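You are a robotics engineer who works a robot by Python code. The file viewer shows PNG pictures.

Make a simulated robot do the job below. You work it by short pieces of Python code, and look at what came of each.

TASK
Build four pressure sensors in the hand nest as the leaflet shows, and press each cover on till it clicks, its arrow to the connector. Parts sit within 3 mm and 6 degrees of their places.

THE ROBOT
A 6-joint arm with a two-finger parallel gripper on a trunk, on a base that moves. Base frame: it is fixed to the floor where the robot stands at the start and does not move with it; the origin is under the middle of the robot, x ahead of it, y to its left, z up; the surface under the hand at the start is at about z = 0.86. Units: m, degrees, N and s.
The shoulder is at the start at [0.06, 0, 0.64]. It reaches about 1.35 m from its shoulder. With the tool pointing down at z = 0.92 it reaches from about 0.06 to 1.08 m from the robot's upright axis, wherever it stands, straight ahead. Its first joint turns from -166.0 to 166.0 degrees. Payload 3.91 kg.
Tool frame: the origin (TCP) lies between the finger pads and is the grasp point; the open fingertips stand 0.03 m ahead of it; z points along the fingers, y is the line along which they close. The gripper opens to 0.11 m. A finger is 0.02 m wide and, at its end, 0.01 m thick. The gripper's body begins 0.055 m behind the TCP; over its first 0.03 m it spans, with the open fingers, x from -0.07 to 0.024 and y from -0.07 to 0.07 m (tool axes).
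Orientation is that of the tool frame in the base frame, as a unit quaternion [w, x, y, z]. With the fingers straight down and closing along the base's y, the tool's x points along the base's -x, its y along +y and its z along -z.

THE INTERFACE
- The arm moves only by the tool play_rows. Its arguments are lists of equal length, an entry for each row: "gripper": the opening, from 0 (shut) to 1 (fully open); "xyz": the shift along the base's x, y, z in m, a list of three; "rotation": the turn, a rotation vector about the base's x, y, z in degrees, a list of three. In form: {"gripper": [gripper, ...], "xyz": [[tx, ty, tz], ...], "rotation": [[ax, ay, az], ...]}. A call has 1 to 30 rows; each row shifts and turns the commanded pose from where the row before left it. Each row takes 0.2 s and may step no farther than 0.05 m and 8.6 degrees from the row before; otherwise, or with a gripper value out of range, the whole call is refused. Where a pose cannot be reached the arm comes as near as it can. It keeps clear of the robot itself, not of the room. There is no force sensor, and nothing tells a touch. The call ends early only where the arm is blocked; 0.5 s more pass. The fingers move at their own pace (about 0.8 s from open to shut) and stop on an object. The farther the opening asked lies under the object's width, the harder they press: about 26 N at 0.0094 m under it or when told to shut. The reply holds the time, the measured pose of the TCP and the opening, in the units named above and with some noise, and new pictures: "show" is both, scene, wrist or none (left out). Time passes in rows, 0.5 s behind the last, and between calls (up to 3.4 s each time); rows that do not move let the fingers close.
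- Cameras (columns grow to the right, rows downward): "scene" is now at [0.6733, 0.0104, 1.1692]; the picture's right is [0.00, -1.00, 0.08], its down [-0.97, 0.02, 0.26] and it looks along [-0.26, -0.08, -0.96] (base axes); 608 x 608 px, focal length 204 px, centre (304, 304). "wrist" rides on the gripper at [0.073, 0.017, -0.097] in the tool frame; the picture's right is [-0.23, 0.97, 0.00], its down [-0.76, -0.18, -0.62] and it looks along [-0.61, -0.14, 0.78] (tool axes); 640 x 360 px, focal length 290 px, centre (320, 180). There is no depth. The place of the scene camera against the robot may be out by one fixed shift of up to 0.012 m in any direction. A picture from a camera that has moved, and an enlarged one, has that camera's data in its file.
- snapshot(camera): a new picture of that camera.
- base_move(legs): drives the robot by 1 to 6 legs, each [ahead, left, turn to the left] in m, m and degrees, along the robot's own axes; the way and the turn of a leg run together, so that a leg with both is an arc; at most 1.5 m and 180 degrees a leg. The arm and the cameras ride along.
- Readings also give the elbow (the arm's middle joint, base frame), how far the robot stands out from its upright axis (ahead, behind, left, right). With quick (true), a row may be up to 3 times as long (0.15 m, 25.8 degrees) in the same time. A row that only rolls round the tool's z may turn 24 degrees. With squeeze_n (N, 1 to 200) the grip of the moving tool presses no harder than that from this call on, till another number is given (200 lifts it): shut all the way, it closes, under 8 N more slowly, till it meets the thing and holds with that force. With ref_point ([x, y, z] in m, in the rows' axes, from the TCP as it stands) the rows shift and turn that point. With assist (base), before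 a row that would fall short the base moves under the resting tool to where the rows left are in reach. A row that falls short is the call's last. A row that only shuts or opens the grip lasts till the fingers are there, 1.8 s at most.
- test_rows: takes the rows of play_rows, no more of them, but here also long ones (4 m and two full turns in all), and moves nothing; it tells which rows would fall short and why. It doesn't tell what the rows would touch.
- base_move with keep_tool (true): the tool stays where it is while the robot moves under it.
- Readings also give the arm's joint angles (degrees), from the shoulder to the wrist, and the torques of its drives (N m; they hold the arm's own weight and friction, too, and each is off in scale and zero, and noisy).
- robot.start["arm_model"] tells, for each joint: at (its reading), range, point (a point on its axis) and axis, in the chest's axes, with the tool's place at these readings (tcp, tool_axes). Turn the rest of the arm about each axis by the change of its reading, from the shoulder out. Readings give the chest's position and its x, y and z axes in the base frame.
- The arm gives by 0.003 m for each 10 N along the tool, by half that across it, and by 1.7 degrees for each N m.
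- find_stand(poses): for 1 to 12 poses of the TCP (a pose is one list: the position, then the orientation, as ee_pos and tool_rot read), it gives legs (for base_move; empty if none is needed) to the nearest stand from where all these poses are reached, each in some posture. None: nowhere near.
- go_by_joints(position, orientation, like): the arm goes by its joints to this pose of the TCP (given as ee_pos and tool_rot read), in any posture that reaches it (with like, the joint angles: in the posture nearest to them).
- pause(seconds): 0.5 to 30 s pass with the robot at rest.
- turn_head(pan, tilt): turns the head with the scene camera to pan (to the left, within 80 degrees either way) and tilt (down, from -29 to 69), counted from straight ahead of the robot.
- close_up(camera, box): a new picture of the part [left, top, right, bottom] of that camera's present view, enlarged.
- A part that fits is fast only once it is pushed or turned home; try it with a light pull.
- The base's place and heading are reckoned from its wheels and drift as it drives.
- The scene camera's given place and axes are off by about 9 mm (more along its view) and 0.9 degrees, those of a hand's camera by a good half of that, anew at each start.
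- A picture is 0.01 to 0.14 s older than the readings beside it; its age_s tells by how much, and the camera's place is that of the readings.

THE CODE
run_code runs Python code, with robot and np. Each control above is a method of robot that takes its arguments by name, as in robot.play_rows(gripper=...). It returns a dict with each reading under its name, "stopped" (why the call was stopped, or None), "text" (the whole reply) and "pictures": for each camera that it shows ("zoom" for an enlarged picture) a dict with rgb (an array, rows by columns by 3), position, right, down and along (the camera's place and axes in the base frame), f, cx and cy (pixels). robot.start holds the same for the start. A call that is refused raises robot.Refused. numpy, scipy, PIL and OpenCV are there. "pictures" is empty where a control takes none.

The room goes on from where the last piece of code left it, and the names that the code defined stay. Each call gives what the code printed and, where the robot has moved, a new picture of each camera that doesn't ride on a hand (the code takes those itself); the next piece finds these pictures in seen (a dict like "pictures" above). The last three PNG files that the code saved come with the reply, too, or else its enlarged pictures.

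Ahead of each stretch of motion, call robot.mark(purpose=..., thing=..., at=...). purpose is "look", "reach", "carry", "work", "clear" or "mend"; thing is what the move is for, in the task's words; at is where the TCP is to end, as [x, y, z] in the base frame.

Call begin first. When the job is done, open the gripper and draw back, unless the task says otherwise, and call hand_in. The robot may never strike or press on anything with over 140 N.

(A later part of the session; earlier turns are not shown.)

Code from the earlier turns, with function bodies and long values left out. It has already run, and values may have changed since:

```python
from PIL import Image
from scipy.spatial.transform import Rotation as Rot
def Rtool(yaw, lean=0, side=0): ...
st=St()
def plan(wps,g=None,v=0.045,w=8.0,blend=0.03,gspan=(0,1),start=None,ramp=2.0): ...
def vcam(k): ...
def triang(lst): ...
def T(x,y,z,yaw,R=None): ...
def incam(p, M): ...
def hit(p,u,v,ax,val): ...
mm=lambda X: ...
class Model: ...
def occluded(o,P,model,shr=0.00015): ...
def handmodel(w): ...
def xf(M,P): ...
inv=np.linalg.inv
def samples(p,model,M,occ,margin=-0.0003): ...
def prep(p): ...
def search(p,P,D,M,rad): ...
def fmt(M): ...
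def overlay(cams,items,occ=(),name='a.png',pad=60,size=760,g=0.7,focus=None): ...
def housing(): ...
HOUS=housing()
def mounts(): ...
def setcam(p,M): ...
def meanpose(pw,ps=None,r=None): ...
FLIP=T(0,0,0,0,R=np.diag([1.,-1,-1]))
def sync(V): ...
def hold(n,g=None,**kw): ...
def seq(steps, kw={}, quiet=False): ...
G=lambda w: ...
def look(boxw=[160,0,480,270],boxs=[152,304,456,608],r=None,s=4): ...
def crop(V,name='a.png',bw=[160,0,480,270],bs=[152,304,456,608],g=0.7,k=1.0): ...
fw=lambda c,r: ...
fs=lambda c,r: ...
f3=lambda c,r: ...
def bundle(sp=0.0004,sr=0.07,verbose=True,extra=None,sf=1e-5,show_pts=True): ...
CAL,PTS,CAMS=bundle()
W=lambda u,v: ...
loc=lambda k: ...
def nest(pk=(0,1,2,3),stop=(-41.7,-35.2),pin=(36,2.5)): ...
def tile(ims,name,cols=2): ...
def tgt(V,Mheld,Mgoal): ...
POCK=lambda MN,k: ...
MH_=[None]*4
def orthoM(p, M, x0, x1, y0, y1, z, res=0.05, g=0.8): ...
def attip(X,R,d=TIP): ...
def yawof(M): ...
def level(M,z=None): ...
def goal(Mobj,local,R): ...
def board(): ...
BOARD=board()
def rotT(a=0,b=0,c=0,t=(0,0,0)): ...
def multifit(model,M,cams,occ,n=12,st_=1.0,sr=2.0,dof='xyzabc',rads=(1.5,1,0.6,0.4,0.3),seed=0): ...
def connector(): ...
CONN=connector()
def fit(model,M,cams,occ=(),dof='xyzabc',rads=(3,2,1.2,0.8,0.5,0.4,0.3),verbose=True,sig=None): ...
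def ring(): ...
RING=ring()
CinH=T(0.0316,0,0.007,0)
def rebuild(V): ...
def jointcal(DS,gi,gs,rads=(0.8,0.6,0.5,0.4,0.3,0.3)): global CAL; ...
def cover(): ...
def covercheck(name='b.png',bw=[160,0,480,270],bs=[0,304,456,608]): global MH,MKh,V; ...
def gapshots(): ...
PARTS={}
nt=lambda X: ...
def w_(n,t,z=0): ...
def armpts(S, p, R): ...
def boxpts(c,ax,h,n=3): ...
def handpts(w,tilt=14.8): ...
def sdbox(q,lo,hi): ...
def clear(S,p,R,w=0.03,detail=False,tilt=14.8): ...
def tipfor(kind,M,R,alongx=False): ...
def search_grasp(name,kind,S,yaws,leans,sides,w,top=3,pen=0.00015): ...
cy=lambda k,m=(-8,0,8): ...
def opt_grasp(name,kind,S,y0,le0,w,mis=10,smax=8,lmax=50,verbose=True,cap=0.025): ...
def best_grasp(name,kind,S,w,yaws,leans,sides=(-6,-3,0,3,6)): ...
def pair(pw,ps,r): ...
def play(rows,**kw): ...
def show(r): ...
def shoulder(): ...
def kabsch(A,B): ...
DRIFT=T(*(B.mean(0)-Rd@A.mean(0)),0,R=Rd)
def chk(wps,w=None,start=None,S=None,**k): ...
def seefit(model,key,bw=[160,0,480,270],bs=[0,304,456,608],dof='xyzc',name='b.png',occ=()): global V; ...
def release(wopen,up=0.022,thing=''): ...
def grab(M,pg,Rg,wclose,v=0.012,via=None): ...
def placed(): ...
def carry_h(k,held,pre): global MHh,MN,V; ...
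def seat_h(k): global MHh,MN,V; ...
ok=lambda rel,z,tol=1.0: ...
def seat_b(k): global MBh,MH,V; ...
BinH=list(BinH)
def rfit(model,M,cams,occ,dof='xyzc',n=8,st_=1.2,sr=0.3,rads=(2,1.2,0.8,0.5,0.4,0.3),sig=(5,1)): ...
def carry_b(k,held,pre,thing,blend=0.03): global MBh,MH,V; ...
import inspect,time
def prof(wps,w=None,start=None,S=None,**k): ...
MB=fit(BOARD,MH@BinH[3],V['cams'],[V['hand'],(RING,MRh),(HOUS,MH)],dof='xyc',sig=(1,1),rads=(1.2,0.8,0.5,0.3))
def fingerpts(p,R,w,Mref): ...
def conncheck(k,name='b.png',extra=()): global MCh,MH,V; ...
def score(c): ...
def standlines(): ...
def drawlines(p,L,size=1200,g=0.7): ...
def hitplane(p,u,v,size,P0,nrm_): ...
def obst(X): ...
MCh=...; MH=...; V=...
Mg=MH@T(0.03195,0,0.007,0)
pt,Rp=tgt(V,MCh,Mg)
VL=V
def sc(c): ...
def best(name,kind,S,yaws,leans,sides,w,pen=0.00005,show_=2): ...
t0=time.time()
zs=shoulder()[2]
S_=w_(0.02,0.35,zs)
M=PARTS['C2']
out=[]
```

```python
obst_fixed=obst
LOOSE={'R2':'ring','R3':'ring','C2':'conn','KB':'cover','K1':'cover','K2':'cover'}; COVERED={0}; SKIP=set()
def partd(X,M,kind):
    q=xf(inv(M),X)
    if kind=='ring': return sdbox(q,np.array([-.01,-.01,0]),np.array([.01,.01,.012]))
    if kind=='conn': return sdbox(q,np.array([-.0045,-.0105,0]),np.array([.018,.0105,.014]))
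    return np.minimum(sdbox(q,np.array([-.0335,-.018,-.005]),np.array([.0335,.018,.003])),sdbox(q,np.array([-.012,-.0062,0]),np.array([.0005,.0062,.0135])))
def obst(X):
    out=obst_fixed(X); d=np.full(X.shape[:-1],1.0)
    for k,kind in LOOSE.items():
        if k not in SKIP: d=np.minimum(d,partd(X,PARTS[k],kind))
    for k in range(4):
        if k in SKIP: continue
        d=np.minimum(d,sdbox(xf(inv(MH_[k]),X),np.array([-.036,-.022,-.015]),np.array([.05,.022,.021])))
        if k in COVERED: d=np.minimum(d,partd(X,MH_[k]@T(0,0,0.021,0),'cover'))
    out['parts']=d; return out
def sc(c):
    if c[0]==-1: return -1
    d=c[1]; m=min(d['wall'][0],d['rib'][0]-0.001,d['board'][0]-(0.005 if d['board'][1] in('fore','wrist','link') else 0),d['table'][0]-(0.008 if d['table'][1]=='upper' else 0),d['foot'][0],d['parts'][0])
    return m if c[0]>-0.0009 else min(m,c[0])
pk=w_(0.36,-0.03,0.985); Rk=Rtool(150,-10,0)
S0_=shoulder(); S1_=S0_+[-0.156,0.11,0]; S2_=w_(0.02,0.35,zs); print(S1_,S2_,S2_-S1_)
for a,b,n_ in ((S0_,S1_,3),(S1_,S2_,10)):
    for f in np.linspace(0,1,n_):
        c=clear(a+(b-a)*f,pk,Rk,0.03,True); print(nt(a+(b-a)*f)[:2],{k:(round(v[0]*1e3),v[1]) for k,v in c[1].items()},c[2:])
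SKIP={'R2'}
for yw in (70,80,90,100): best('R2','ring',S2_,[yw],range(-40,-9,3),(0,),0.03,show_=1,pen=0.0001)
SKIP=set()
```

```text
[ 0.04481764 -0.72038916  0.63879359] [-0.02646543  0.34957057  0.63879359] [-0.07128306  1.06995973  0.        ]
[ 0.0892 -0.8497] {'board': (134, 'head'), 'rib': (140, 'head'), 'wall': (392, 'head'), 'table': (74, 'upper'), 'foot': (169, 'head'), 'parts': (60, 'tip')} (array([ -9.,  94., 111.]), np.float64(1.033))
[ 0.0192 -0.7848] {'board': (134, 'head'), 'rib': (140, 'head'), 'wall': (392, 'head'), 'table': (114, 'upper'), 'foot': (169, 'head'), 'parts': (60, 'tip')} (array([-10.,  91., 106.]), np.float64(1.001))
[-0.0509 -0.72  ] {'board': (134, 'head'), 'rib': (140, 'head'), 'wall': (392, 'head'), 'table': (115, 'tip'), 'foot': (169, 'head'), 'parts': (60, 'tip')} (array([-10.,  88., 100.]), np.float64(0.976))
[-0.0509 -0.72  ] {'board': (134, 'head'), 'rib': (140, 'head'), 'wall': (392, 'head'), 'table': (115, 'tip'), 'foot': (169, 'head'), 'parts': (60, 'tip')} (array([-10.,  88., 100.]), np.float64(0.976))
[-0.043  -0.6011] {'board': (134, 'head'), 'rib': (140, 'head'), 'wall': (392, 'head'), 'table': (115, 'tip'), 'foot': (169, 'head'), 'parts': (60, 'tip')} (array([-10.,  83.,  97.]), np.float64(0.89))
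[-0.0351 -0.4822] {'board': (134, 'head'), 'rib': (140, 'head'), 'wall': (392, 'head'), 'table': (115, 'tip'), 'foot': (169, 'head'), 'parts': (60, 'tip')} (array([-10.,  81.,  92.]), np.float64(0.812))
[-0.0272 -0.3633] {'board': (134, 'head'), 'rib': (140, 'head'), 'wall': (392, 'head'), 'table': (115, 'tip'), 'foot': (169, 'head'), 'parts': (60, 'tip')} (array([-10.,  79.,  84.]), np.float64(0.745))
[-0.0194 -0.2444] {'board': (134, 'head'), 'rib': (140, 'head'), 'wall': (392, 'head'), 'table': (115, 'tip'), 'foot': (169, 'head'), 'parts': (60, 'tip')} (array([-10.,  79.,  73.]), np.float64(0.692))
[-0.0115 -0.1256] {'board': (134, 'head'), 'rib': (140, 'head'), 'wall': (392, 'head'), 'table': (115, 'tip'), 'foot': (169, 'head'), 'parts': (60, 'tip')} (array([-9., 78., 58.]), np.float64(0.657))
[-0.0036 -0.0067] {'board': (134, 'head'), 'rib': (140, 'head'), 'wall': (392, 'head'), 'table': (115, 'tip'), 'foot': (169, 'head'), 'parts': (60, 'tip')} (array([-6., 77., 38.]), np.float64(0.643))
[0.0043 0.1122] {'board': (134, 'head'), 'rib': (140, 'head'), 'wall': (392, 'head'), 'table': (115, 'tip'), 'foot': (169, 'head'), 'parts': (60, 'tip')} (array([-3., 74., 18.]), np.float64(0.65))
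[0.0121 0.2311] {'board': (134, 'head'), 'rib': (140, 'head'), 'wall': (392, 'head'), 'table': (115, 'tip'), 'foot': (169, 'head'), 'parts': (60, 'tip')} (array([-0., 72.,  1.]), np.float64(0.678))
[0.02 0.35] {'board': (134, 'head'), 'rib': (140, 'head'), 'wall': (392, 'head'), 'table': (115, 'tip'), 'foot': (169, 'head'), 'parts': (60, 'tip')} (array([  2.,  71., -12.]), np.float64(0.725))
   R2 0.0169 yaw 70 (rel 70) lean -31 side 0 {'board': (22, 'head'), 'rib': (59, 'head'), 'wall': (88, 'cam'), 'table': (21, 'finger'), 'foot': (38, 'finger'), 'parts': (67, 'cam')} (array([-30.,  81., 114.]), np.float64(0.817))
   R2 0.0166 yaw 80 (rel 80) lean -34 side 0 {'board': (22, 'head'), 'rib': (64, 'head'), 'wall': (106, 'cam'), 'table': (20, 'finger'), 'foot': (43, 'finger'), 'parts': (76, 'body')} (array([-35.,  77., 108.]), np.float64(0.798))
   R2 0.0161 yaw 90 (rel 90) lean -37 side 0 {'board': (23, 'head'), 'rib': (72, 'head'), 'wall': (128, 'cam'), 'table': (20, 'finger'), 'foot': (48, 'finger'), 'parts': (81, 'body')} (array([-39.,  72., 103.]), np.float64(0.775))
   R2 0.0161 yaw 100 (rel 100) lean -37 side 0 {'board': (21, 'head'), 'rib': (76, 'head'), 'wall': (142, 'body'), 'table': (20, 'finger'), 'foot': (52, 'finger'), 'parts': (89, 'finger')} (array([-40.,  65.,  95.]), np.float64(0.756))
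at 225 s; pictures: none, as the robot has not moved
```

```python
ps=V['cams'][1]; Mc=np.eye(4); Mc[:3,:3]=np.c_[ps['right'],ps['down'],ps['along']]; Mc[:3,3]=ps['position']; CinTool=inv(V['Mt'])@Mc
def floorpt(xyz,ypr,u,v,z):
    Mt=T(*np.array(xyz)/1e3,0,R=Rot.from_euler('ZYX',ypr,degrees=True).as_matrix())@inv(FLIP); C=Mt@CinTool
    d=C[:3,:3]@np.array([(u-304)/204,(v-304)/204,1]); return C[:3,3]+d*(z-C[2,3])/d[2]
print(floorpt([347.63,-83.22,933.92],[279.10,24.37,0.83],33,158,0.04))
print(floorpt([392.38,-83.8,930.81],[277.18,47.84,-1.86],78,270,0.12),floorpt([392.38,-83.8,930.81],[277.18,47.84,-1.86],0,273,0.12),floorpt([392.38,-83.8,930.81],[277.18,47.84,-1.86],170,140,0.12))
print(st.r['text'])
```

```text
[-0.88352874  0.63252615  0.04      ]
[-0.81491118  0.58679433  0.12      ] [-1.17389672  0.51961955  0.12      ] [-1.06691502  2.23971293  0.12      ]
time_s: 225.0
ee_pos: [0.3052, 0.0027, 0.9126]
tool_rot: [0.413, -0.054, 0.909, -0.005]
width: 0.0201
joint angles: [-93.3, 24.5, 0.0, 81.7, -50.0, 79.7, 98.8]
joint torques: [-1.51, -49.1, 0.5, -19.99, -1.03, 0.35, 0.02]
elbow: [0.181, -0.5462, 1.161]
joints allow a turn about the tool's z of: [70.0, -270.0]
robot x, y, heading: [0.1377, -0.8359, 0.0]
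stands out: [0.305, 0.305, 0.892, 0.305]
chest position: [0.198, -0.8306, 0.6393]
chest axes: [[1.0, 0.0001, -0.0008], [-0.0001, 1.0, -0.004], [0.0008, 0.004, 1.0]]
head pan, tilt: [-4.7, 14.8]
at 225 s; pictures: none, as the robot has not moved
```

```python
V=VL; sync(V)
robot.mark(purpose='clear',thing='connector',at=pk.tolist())
wps=[(st.p+[-0.004,0,0.022],st.R),(pk,Rk)]
SKIP={2}; chk(wps,w=0.03,blend=0.02); SKIP=set()
seq([('grip',G(0.030),1),('go',wps,dict(blend=0.02,ramp=2))])
V=look([160,0,560,270],[0,228,456,608],s=4)
for k in range(4):
    try:
        M_=fit(HOUS,MH_[k],V['cams'],[V['hand']]+[(HOUS,MH_[j]) for j in range(4) if j!=k],dof='xyzc',sig=(2,0.5),rads=(2,1.2,0.8,0.5,0.3)); print(k,mm(M_[:3,3]-MH_[k][:3,3]))
    except Exception as e: print(k,e)
MC=fit(CONN,MH_[2]@CinH,V['cams'],[V['hand'],(HOUS,MH_[2])],sig=(1,1),rads=(1.5,1,0.5,0.3)); print(fmt(inv(MH_[2])@MC))
overlay(V['cams'],[(HOUS,M_) for M_ in MH_]+[(CONN,MC)],[V['hand']],name='a.png',pad=20,size=800)
```

```text
path 10 rows; worst at 0.0 (0.0277, {'board': (0.1764, 'tip'), 'rib': (0.1718, 'tip'), 'wall': (0.4915, 'head'), 'table': (0.0372, 'finger'), 'foot': (0.1969, 'finger'), 'parts': (0.0277, 'finger')}, array([-50.,  80.,  99.]), np.float64(0.923))
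11 rows
t 227.9 pos [0.3595 0.0177 0.9848] cmd [0.3608 0.0179 0.985 ] w 0.0303 stop None
 rot err [-0.4  -0.22  0.36] q [-81.9, 28.9, 0.0, 60.2, -9.5, 94.7, 111.0] tq [-0.01, -53.22, 0.01, -21.6, -0.39, 0.37, -0.06] out [0.318, 0.305, 0.937, 0.305]
tool xyz [359.98  17.77 984.72] yaw 150.33 pitch 10.37 roll 0.14 w 0.0303
fit xyz [352.95 172.17 874.98] yaw 187.63 pitch 0.00 roll 0.00 n [0, 56] of 85 inl 54 rms 0.07
0 [ 0.7   3.01 -1.06]
fit xyz [362.98  90.21 875.17] yaw 187.35 pitch 0.00 roll 0.00 n [54, 392] of 492 inl 388 rms 0.10
1 [ 0.7   1.33 -0.96]
fit xyz [374.09  10.7  874.94] yaw 187.71 pitch 0.00 roll 0.00 n [367, 389] of 913 inl 584 rms 0.09
2 [ 0.08  0.1  -0.08]
fit xyz [384.39 -68.88 874.8 ] yaw 188.27 pitch 0.00 roll 0.00 n [189, 376] of 724 inl 455 rms 0.10
3 [-0.29  0.48 -0.5 ]
fit xyz [342.73   6.22 881.56] yaw 187.53 pitch -0.02 roll -0.11 n [203, 161] of 366 inl 311 rms 0.10
xyz [31.59  0.22  6.54] yaw 359.97 pitch -0.02 roll -0.11
at 228 s; pictures: scene, a.png
```

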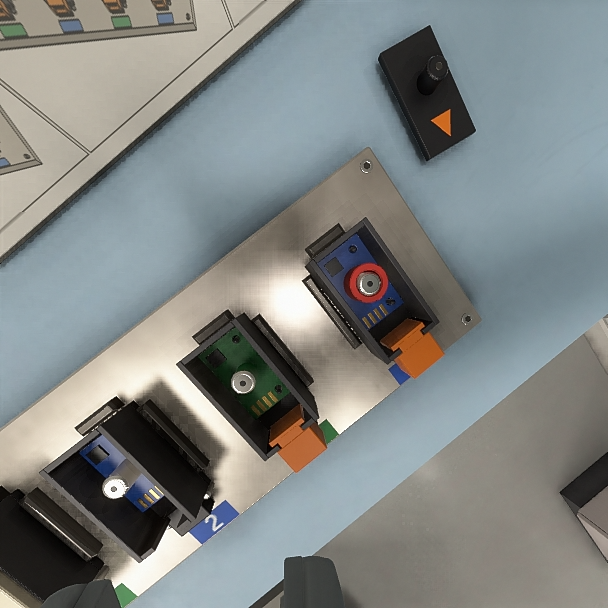

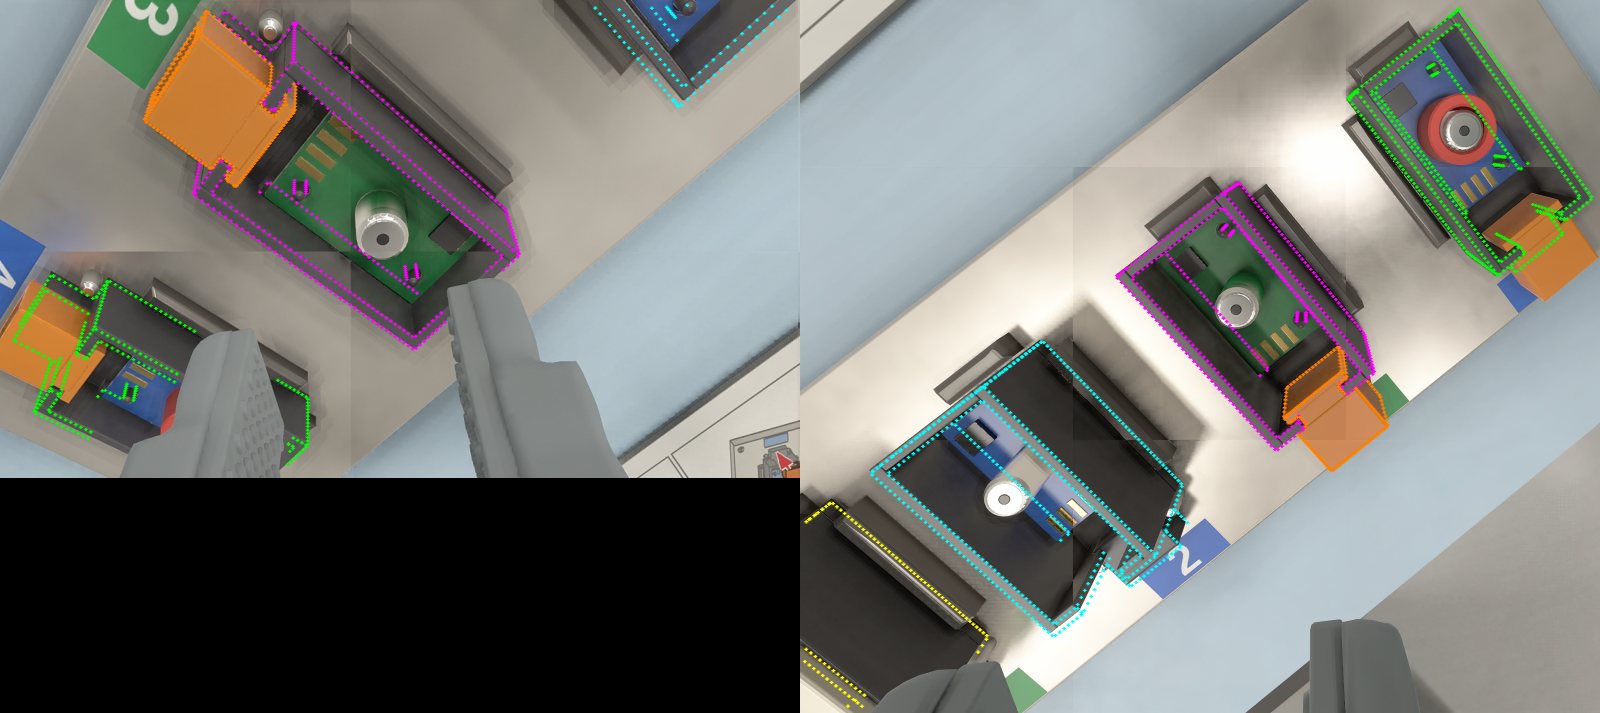

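```python
REF={}
for k in (1,2,3): REF[k]=fit(HOUS,MH_[k],V['cams'],[V['hand']]+[(HOUS,MH_[j]) for j in range(4) if j!=k],dof='xyzc',sig=(2,0.5),rads=(2,1.2,0.8,0.5,0.3),verbose=False)
VM=V; DRIFT_R=DRIFT.copy()
robot.mark(purpose='reach',thing='seal ring',at=[0.627,0.21,0.89])
r=robot.base_move(legs=[[-0.156,0.11,0],[-0.071,1.07,0]],keep_tool=True); st.r=r
print(r['text'])
```

```text
time_s: 253.5
ee_pos: [0.349, 0.0128, 0.9856]
tool_rot: [0.085, 0.248, 0.965, -0.023]
width: 0.0303
joint angles: [41.8, -12.1, 0.0, 111.1, 2.2, 71.1, -12.8]
joint torques: [0.29, -13.8, -0.16, -21.99, 0.01, -0.16, -0.14]
elbow: [-0.0966, 0.3917, 1.2267]
robot x, y, heading: [-0.0976, 0.3379, 0.5]
stands out: [0.545, 0.305, 0.305, 0.416]
chest position: [-0.0356, 0.3395, 0.6409]
chest axes: [[0.9999, 0.0102, -0.0018], [-0.0102, 0.9999, 0.0008], [0.0018, -0.0007, 1.0]]
head pan, tilt: [-4.7, 14.8]
at 254 s; pictures: scene
```

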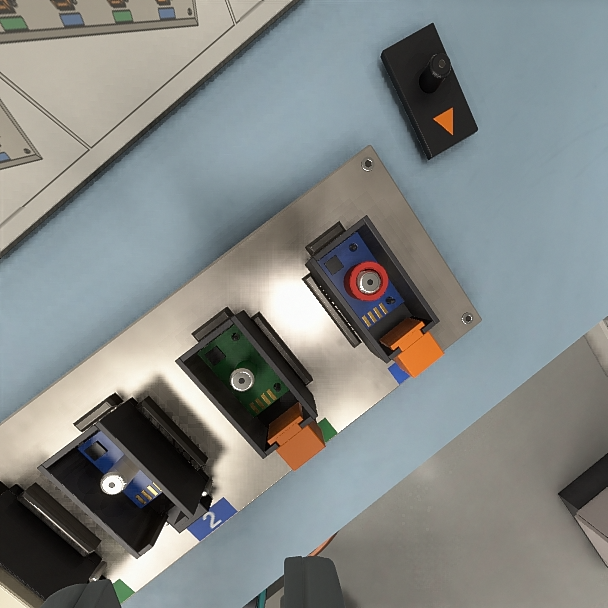

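```python
DRIFT=np.eye(4)
V=look([160,0,560,270],[0,228,456,608],s=4)
D0=VM['Mt']@inv(V['Mt']); print(fmt(D0))
D0=T(*(VM['Mt'][:3,3]-V['Mt'][:3,3]),0); Di=inv(D0); A_=[];B_=[]
NEW={}
for k in (2,3,1):
    M_=rfit(HOUS,level(Di@REF[k]),V['cams'],[V['hand']]+[(HOUS,Di@REF[j]) for j in (1,2,3) if j!=k],dof='xyzc',rads=(3,2,1.2,0.8,0.5,0.4,0.3),sig=(5,2)); NEW[k]=M_
    print(k,mm(REF[k][:3,3]-M_[:3,3]),round(yawof(REF[k])-yawof(M_),2))
    for x in(-0.03,0.03): A_.append(xf(M_,np.array([x,0,0]))); B_.append(xf(REF[k],np.array([x,0,0])))
A_=np.array(A_);B_=np.array(B_); a,b=A_.mean(0),B_.mean(0); A2,B2=A_-a,B_-b
th=np.degrees(np.arctan2((A2[:,0]*B2[:,1]-A2[:,1]*B2[:,0]).sum(),(A2[:,:2]*B2[:,:2]).sum())); Dn=T(0,0,0,th); Dn[:3,3]=b-Dn[:3,:3]@a
print(fmt(Dn),mm(xf(Dn,A_)-B_))
overlay(V['cams'],[(HOUS,NEW[k]) for k in NEW],[V['hand']],name='a.png',pad=20,size=800)
```

```text
tool xyz [349.28  13.21 985.44] yaw 151.11 pitch 10.15 roll 0.04 w 0.0303
xyz [12.9   6.1  -1.52] yaw 359.20 pitch -0.14 roll -0.19
rfit xyz [364.66   6.56 875.51] yaw 188.01 pitch 0.00 roll 0.00 [0.62, 0.62, 0.62, 0.62, 0.62, 0.62, 0.62, 0.52]
2 [ 9.43  4.13 -0.57] -0.3
rfit xyz [375.39 -72.98 875.44] yaw 188.53 pitch 0.00 roll 0.00 [0.64, 0.64, 0.64, 0.63, 0.63, 0.63, 0.63, 0.51]
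3 [ 8.99  4.1  -0.64] -0.26
rfit xyz [352.92  86.39 875.5 ] yaw 187.44 pitch 0.00 roll 0.00 [0.65, 0.65, 0.64, 0.64, 0.64, 0.64, 0.64, 0.63]
1 [10.06  3.82 -0.34] -0.09
xyz [ 9.46  6.16 -0.52] yaw 359.66 pitch 0.00 roll 0.00 [[ 0.07 -0.14  0.06]
 [ 0.06 -0.1   0.06]
 [ 0.04 -0.19  0.12]
 [ 0.03 -0.11  0.12]
 [-0.08  0.14 -0.18]
 [-0.11  0.39 -0.18]]
at 254 s; pictures: a.png
```

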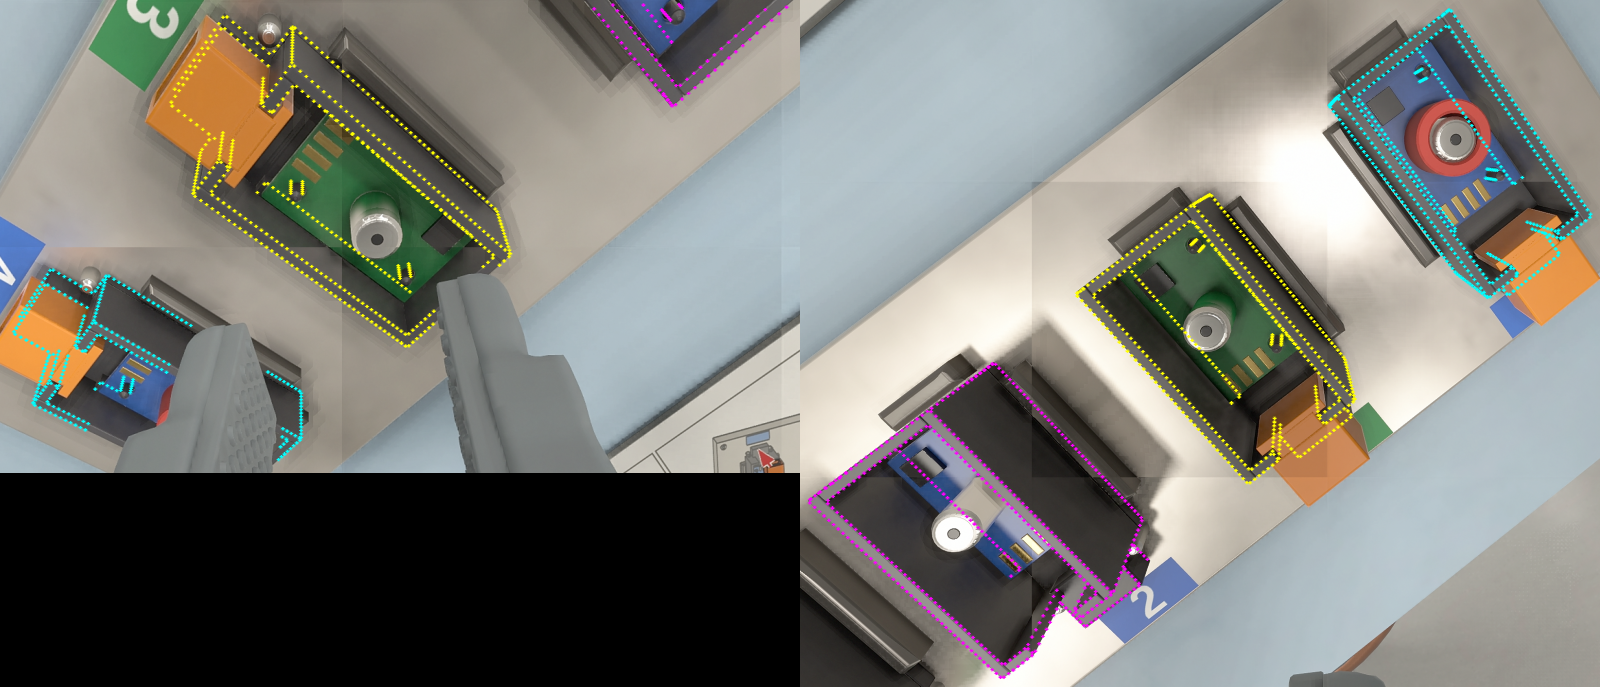

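```python
DRIFT=Dn.copy()
for k in REF: MH_[k]=REF[k]
st.p=xf(DRIFT,V['Mt'][:3,3]); st.R=DRIFT[:3,:3]@V['Mt'][:3,:3]
S=shoulder(); print(nt(S))
for k in ('R3','C2','R2'): PARTS[k]=PARTS[k+'_r']
def prof(wps,w=None,start=None,S=None,**k):
    B=plan(wps,start=start,**k)[4]; S=shoulder() if S is None else S
    for i,b in enumerate(B):
        c=clear(S,b[:3],Rot.from_quat(b[3:]).as_matrix(),st.g*0.1103 if w is None else w,True)
        print(i,nt(b[:3]).round(3),' '.join('%s %d/%s'%(k,round(v[0]*1e3),v[1]) for k,v in c[1].items() if v[0]<0.06) if c[0]!=-1 else c,c[2] if c[0]!=-1 else '')
M=PARTS['R2']; Rg=Rtool(92,-37,0); pg=attip(tipfor('ring',M,Rg),Rg); ph=pg-Rg[:,2]*0.024
SKIP={'R2'}; print(clear(S,pg,Rg,0.032,True))
wps=[(w_(0.45,0.19,0.985),Rtool(120,-25,0)),(w_(0.62,0.21,0.955),Rtool(97,-37,0)),(ph,Rg)]
prof(wps,w=0.032,blend=0.04)
```

```text
[0.0208 0.3462 0.6404]
(0.019, {'board': (0.0242, 'head'), 'rib': (0.0744, 'head'), 'wall': (0.1326, 'cam'), 'table': (0.019, 'finger'), 'foot': (0.0496, 'finger'), 'parts': (0.0824, 'body')}, array([-40.,  71., 102.]), np.float64(0.768))
0 [ 0.358 -0.03   0.985] parts 60/tip [  2.  71. -13.]
1 [ 0.362 -0.021  0.985] parts 60/tip [  2.  70. -10.]
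2 [0.374 0.008 0.985] parts 59/tip [-0. 68. -1.]
3 [0.39  0.047 0.985] parts 59/tip [-4. 66. 11.]
4 [0.406 0.085 0.985] parts 57/tip [-8. 65. 24.]
5 [0.422 0.123 0.985] parts 48/tip [-13.  65.  39.]
6 [0.439 0.161 0.985] parts 57/tip [-19.  66.  53.]
7 [0.463 0.188 0.982]  [-24.  68.  66.]
8 [0.502 0.196 0.976]  [-29.  69.  76.]
9 [0.542 0.201 0.969]  [-33.  71.  85.]
10 [0.583 0.206 0.962]  [-36.  73.  93.]
11 [0.617 0.202 0.951]  [-38.  75.  99.]
12 [0.636 0.176 0.932] board 48/head table 60/finger [-39.  74. 101.]
13 [0.647 0.152 0.915] board 32/head table 44/finger [-39.  73. 101.]
14 [0.651 0.144 0.91 ] board 30/head table 38/finger [-39.  73. 102.]
at 254 s; pictures: none, as the robot has not moved
```

```python
robot.mark(purpose='reach',thing='seal ring',at=pg.tolist())
seq([('go',wps,dict(blend=0.04,g=G(0.032),gspan=(0.1,0.3)))])
M=seefit(RING,'R2',dof='xyz')
V2=look([280,60,400,150],[304,0,608,304])
Image.fromarray(drawlines(V['cams'][0],standlines(),900)).save('a.png')
```

```text
14 rows
t 257.5 pos [0.6268 0.23   0.9104] cmd [0.6259 0.2288 0.91  ] w 0.0324 stop None
 rot err [-0.1   0.28  0.04] q [-0.5, 6.6, 0.0, 103.7, -39.2, 73.2, 101.6] tq [-0.24, -31.66, -0.06, -21.03, -0.94, 0.3, 0.0] out [0.766, 0.305, 0.305, 0.305]
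tool xyz [626.34 230.31 909.74] yaw 92.24 pitch 37.25 roll 0.23 w 0.0324
fit xyz [628.95 200.65 859.87] yaw 0.00 pitch 0.00 roll 0.00 n [76, 78] of 159 inl 100 rms 0.09
moved [ 2.12 -1.02 -0.03]
tool xyz [626.34 230.31 909.74] yaw 92.24 pitch 37.25 roll 0.23 w 0.0324
at 257 s; pictures: scene, b.png, a.png
```

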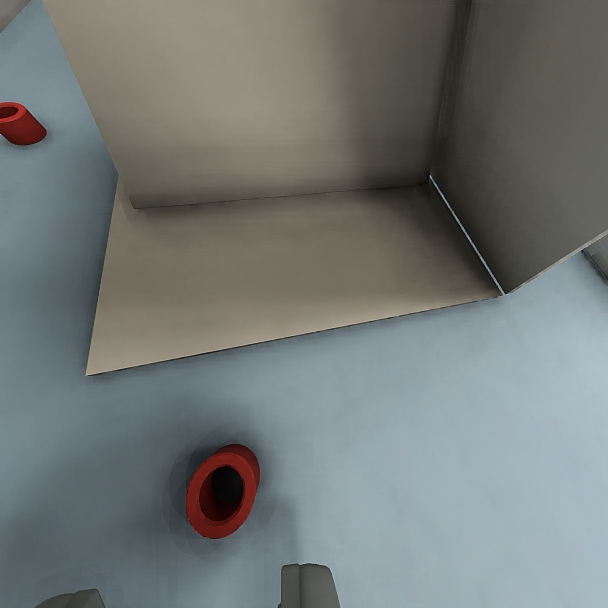

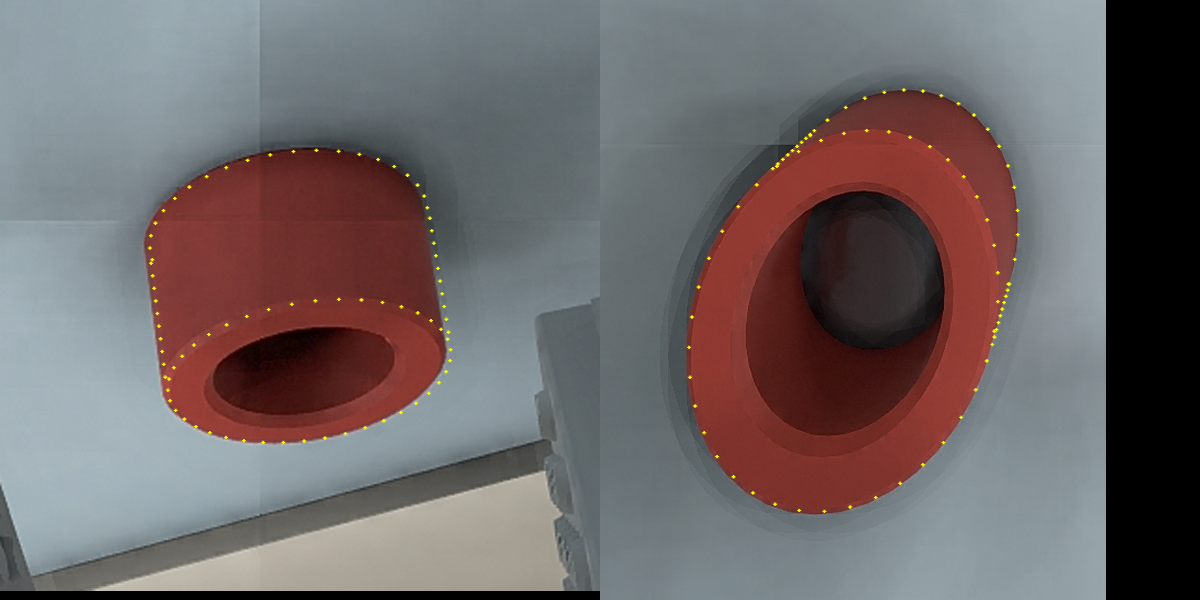

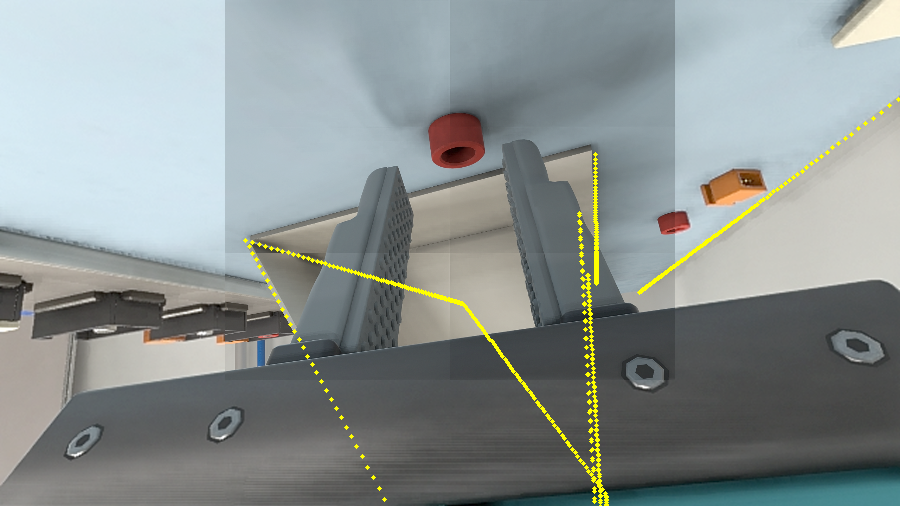

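```python
pg=attip(tipfor('ring',M,Rg),Rg)
robot.mark(purpose='reach',thing='seal ring',at=pg.tolist())
held=grab(M,pg,Rg,0.013,via=[])
V=look([160,0,480,270],[0,304,456,608])
MRh=multifit(RING,M,V['cams'],[V['hand']],n=8,st_=0.5,sr=0.7,dof='xyzab',rads=(1,0.6,0.4,0.3))
overlay(V['cams'],[(RING,MRh)],[V['hand']],name='b.png',pad=100,size=600)
sync(V); RinT=inv(V['Mt'])@T(*MRh[:3,3],yawof(V['Mt']@FLIP))
MH=MH_[2]; Mg=MH@BinH[2]@T(0,0,0.0016,-90); Mtool=Mg@inv(RinT); pt,Rp=Mtool[:3,3],Mtool[:3,:3]; ph2=pt+[0,0,0.018]; print(pt,fmt(Mtool@FLIP))
for o in fingerpts(pt,Rp,0.02,MH): print(o)
SKIP={'R2',2}
wps=[(st.p-st.R[:,2]*0.024,Rg),(w_(0.62,0.20,0.955),Rtool(95,-37,0)),(w_(0.45,0.17,0.985),Rp),(ph2+[0.005,0.02,0.04],Rp),(ph2,Rp)]
prof(wps,w=0.02,blend=0.03); print(clear(S,pt,Rp,0.02,True))
```

```text
6 rows
t 259.1 pos [0.6272 0.2148 0.892 ] cmd [0.6285 0.2134 0.8908] w 0.019 stop None
 rot err [ 0.34 -0.15  0.02] q [1.2, 7.2, 0.0, 104.8, -39.3, 70.5, 101.6] tq [0.02, -31.76, 0.37, -20.09, -1.01, 0.18, -0.03] out [0.768, 0.305, 0.305, 0.305]
tool xyz [627.53 214.22 891.93] yaw 91.90 pitch 36.78 roll -0.30 w 0.019
  0.71 xyz [628.42 201.34 860.31] yaw 359.99 pitch 0.49 roll 0.22
  0.71 xyz [628.41 201.35 860.33] yaw 0.00 pitch 0.62 roll 0.32
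  0.71 xyz [628.43 201.36 860.35] yaw 0.01 pitch 0.38 roll 0.44
[0.37725302 0.02434553 0.91515267] xyz [377.25  24.35 915.15] yaw 97.93 pitch 36.78 roll -0.30
(array([-15.15,  -4.42,  11.84]), array([-15.06, -11.26,  21.  ]))
(array([-15.21,  11.6 ,  23.82]), array([-15.24,  13.71,  21.  ]))
(array([ 4.85, -4.27, 11.76]), array([  4.94, -11.18,  21.  ]))
(array([ 4.79, 11.74, 23.73]), array([ 4.76, 13.79, 21.  ]))
0 [0.65  0.129 0.892] board 24/head table 20/finger foot 51/finger [-39.  70. 102.]
1 [0.65  0.136 0.9  ] board 26/head table 28/finger [-39.  72. 102.]
2 [0.644 0.157 0.921] board 34/head table 49/finger [-39.  74. 101.]
3 [0.627 0.187 0.945] board 58/head [-38.  76. 101.]
4 [0.595 0.195 0.959]  [-38.  77. 100.]
5 [0.554 0.188 0.967]  [-38.  76.  98.]
6 [0.512 0.181 0.974]  [-38.  76.  96.]
7 [0.471 0.173 0.981]  [-38.  75.  93.]
8 [0.443 0.15  0.984] parts 58/tip [-38.  74.  89.]
9 [0.428 0.11  0.981] parts 50/tip [-38.  70.  85.]
10 [0.413 0.07  0.978] parts 54/tip [-37.  66.  80.]
11 [0.398 0.03  0.976] parts 51/tip [-36.  63.  75.]
12 [ 0.385 -0.006  0.966] parts 54/tip [-36.  59.  72.]
13 [ 0.379 -0.021  0.942] parts 47/cam [-36.  55.  72.]
14 [ 0.377 -0.026  0.933] parts 39/cam [-37.  54.  72.]
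(0.0213, {'board': (0.1054, 'body'), 'rib': (0.114, 'tip'), 'wall': (0.4123, 'body'), 'table': (0.0431, 'finger'), 'foot': (0.1124, 'body'), 'parts': (0.0213, 'cam')}, array([-38.,  52.,  73.]), np.float64(0.617))
at 259 s; pictures: scene, b.png
```

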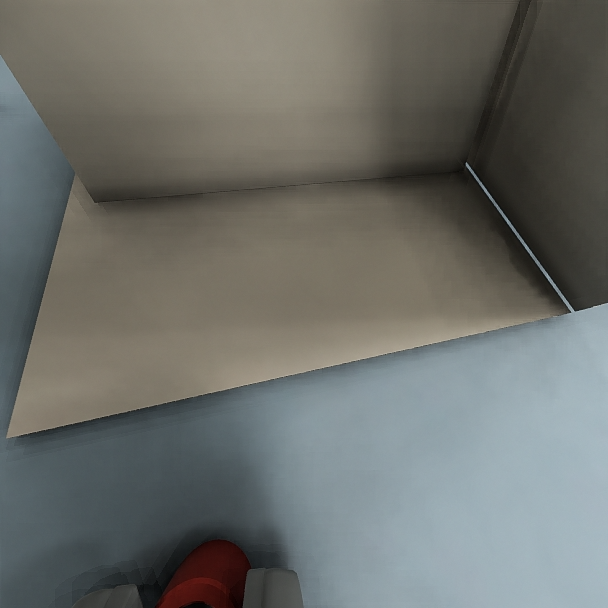

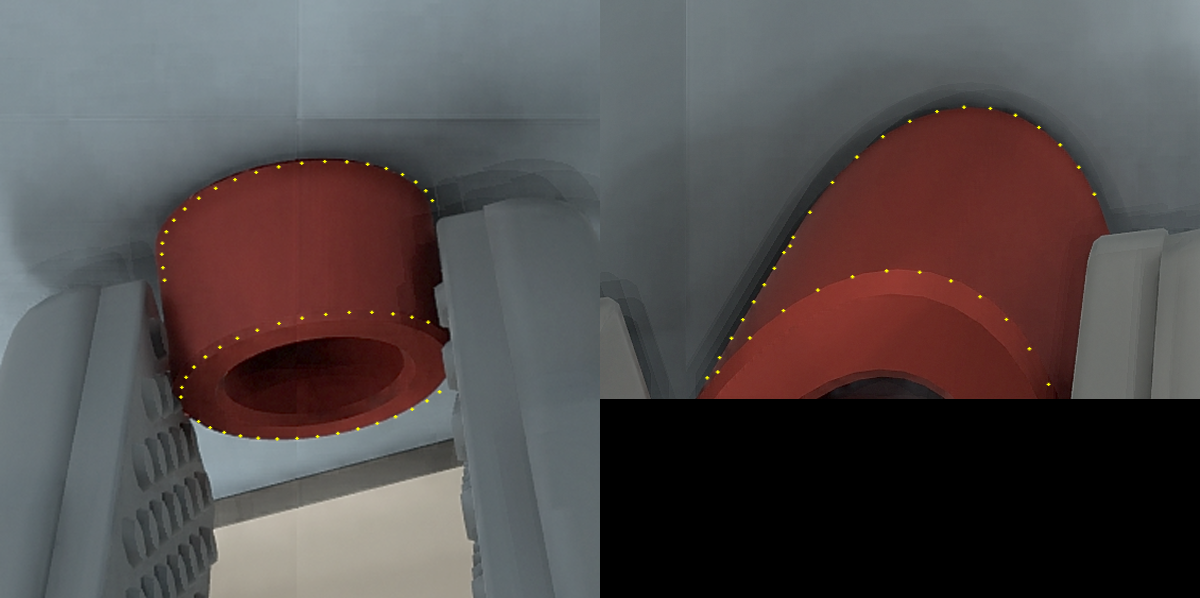

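```python
LOOSE.pop('R2')
robot.mark(purpose='carry',thing='seal ring',at=pt.tolist())
seq([('go',wps,dict(blend=0.03))])
def ringcheck(k,name='b.png',board=True):
    global V,MRh,MH,MB
    V=look([160,0,480,270],[0,304,456,608])
    MRh=multifit(RING,V['Mt']@RinT,V['cams'],[V['hand']],n=8,st_=0.3,sr=0.5,dof='xyzab',rads=(0.6,0.4,0.3))
    MH=rfit(HOUS,MH_[k],V['cams'],[V['hand'],(RING,MRh),(BOARD,MH_[k]@BinH[k]),(CONN,MH_[k]@CinH)][:4 if k!=1 else 3],dof='xyzc')
    MB=MH@BinH[k]
    if board: MB=fit(BOARD,MB,V['cams'],[V['hand'],(RING,MRh),(HOUS,MH)],dof='xyc',sig=(1,1),rads=(1.2,0.8,0.5,0.3))
    print('board in housing',fmt(inv(MH)@MB),'was',fmt(BinH[k])); print('ring rel board',fmt(inv(MB)@MRh)); print('pred',fmt(inv(MB)@V['Mt']@RinT))
    overlay(V['cams'],[(RING,MRh),(HOUS,MH),(BOARD,MB)],[V['hand']],name=name,pad=30,size=800)
ringcheck(2)
```

```text
14 rows
t 262.4 pos [0.3778 0.0226 0.9336] cmd [0.3773 0.0243 0.9332] w 0.019 stop None
 rot err [ 0.23  0.02 -0.42] q [28.0, -14.2, 0.0, 122.4, -36.5, 54.3, 71.8] tq [0.48, -11.16, -0.19, -21.01, -0.76, -0.13, -0.05] out [0.515, 0.305, 0.305, 0.389]
tool xyz [377.44  23.21 932.24] yaw 97.54 pitch 36.62 roll -0.39 w 0.019
  0.73 xyz [379.42  10.03 900.27] yaw 97.60 pitch 0.98 roll -0.13
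  0.72 xyz [379.63  10.58 900.73] yaw 97.59 pitch -1.13 roll -0.01
  0.72 xyz [379.7  10.5 900.5] yaw 97.60 pitch 0.95 roll -1.14
rfit xyz [374.55  10.32 874.83] yaw 187.47 pitch 0.00 roll 0.00 [0.68, 0.68, 0.68, 0.67, 0.67, 0.67, 0.57, 0.46]
fit xyz [380.5   11.41 881.83] yaw 187.60 pitch 0.00 roll 0.00 n [61, 64] of 136 inl 110 rms 0.11
board in housing xyz [-6.03 -0.31  7.  ] yaw 0.12 pitch 0.00 roll 0.00 was xyz [-5.48 -0.2   7.  ] yaw 0.22 pitch 0.00 roll 0.00
ring rel board xyz [ 1.25  1.23 18.44] yaw 270.00 pitch 0.98 roll -0.13
pred xyz [ 0.97  0.71 18.76] yaw 270.00 pitch -0.17 roll -0.07
at 262 s; pictures: scene, b.png
```

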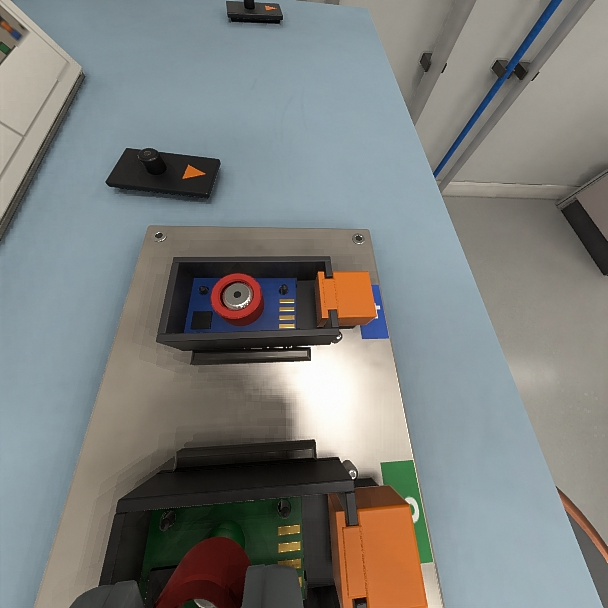

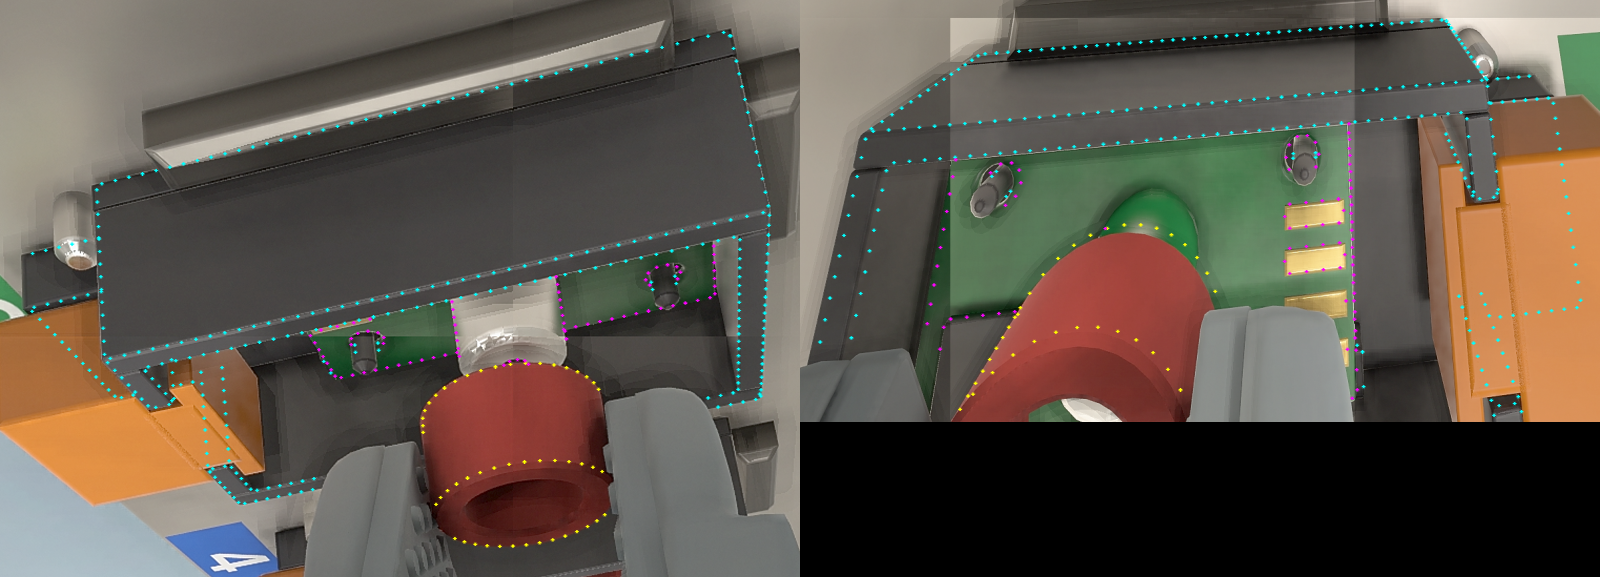

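```python
CAL_R=CAL.copy()
DS_=[(V,[[HOUS,MH.copy()],[BOARD,MB.copy()],[RING,V['Mt']@RinT],[CONN,MH@CinH]])]
jointcal(DS_,[9,10,11],[0.002,0.003,0.001])
objs=DS_[0][1]; print('board',fmt(inv(objs[0][1])@objs[1][1])); print('ring rel board',fmt(inv(objs[1][1])@objs[2][1])); print('conn',fmt(inv(objs[0][1])@objs[3][1]))
overlay(V['cams'],[tuple(o) for o in objs],[V['hand']],name='b.png',pad=30,size=800)
```

```text
0.8 0.553 [-3.15  2.51 -0.64]
0.6 0.599 [-2.99  3.02 -0.5 ]
0.5 0.628 [-2.61  3.21 -0.51]
0.4 0.658 [-1.96  3.09 -0.43]
0.3 0.718 [-1.36  3.1  -0.37]
0.3 0.755 [-1.18  3.15 -0.37]
   xyz [374.56  10.15 874.8 ] yaw 187.39 pitch -0.16 roll 0.63
   xyz [380.37  11.56 882.2 ] yaw 188.00 pitch 0.15 roll -0.41
   xyz [379.48  10.53 900.52] yaw 97.60 pitch 0.76 roll -0.20
   xyz [343.14   6.26 881.85] yaw 188.09 pitch 0.50 roll -0.51
board xyz [-5.92 -0.57  7.43] yaw 0.61 pitch 0.32 roll -1.04
ring rel board xyz [ 0.98  0.76 18.32] yaw 269.60 pitch 1.18 roll -0.05
conn xyz [31.68 -0.11  6.96] yaw 0.69 pitch 0.67 roll -1.14
at 262 s; pictures: b.png
```

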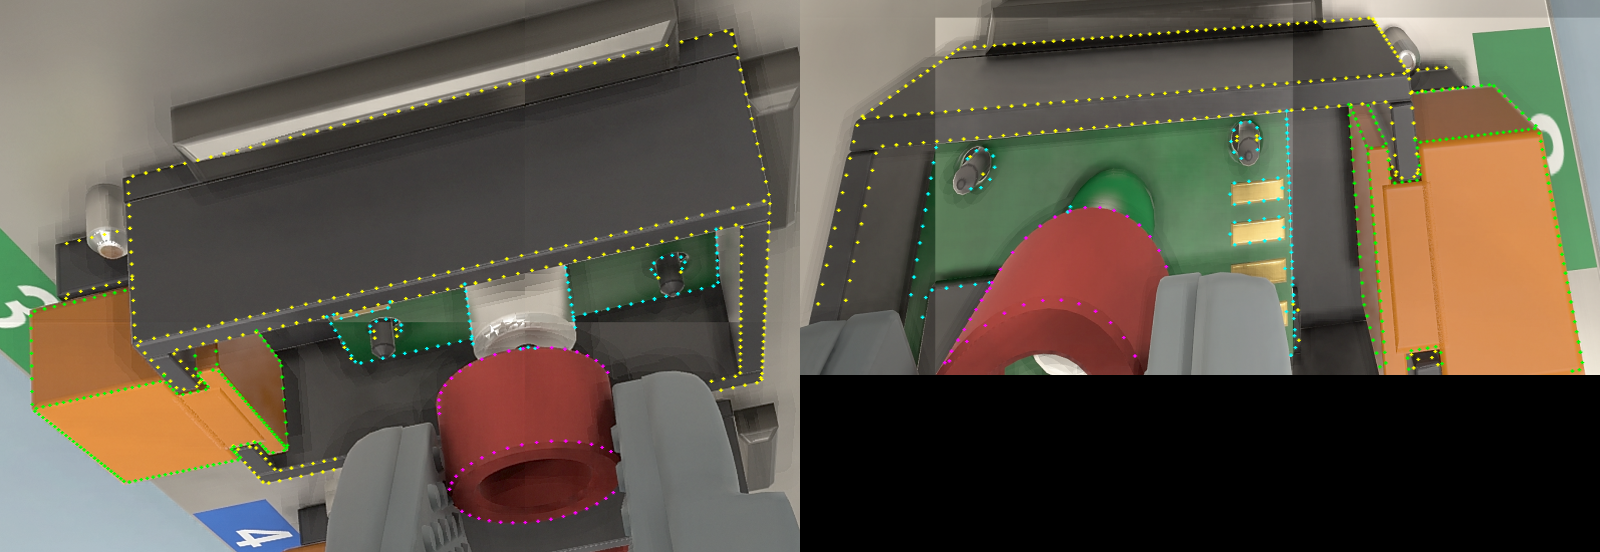

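```python
CAL[9]=CAL_R[9]-0.0007; rebuild(V)
BinH[2]=T(-0.00595,-0.0004,0.007,0.2); MH_[2]=MH
MB=MH@BinH[2]; MRh=MB@T(0.001,0.00075,0.0186,270); RinT=inv(V['Mt'])@MRh
Mg=MB@T(0,0,0.0016,270); pt,Rt_=tgt(V,MRh,Mg); sync(V)
robot.mark(purpose='carry',thing='seal ring',at=pt.tolist())
seq([('go',[(pt+[0,0,0.0138],Rt_)],dict(v=0.008,ramp=1)),('grip',None,1),('go',[(pt+[0,0,-0.0005],Rt_)],dict(v=0.005,ramp=1))])
ringcheck(2,board=False)
```

```text
6 rows
t 263.9 pos [0.3777 0.0244 0.9161] cmd [0.3783 0.0241 0.9147] w 0.019 stop None
 rot err [0.05 0.12 0.07] q [27.9, -13.7, 0.0, 123.8, -37.4, 52.8, 73.4] tq [0.26, -10.83, 0.7, -19.3, -0.55, 0.13, -0.07] out [0.516, 0.305, 0.305, 0.389]
tool xyz [378.43  23.64 915.46] yaw 97.57 pitch 36.66 roll -0.43 w 0.019
  0.62 xyz [380.42  11.13 884.  ] yaw 97.70 pitch -1.91 roll 0.30
  0.57 xyz [380.33  10.79 883.68] yaw 97.72 pitch -0.08 roll 0.53
  0.57 xyz [380.39  11.   883.82] yaw 97.72 pitch -0.87 roll 0.74
rfit xyz [374.38  10.72 875.1 ] yaw 187.49 pitch 0.00 roll 0.00 [0.81, 0.81, 0.81, 0.81, 0.81, 0.8, 0.72, 0.69]
board in housing xyz [-5.95 -0.4   7.  ] yaw 0.20 pitch 0.00 roll 0.00 was xyz [-5.95 -0.4   7.  ] yaw 0.20 pitch 0.00 roll 0.00
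ring rel board xyz [-0.09  0.79  1.9 ] yaw 270.02 pitch -1.91 roll 0.30
pred xyz [-0.19  0.9   1.56] yaw 270.04 pitch 0.04 roll -0.03
at 264 s; pictures: scene, b.png
```

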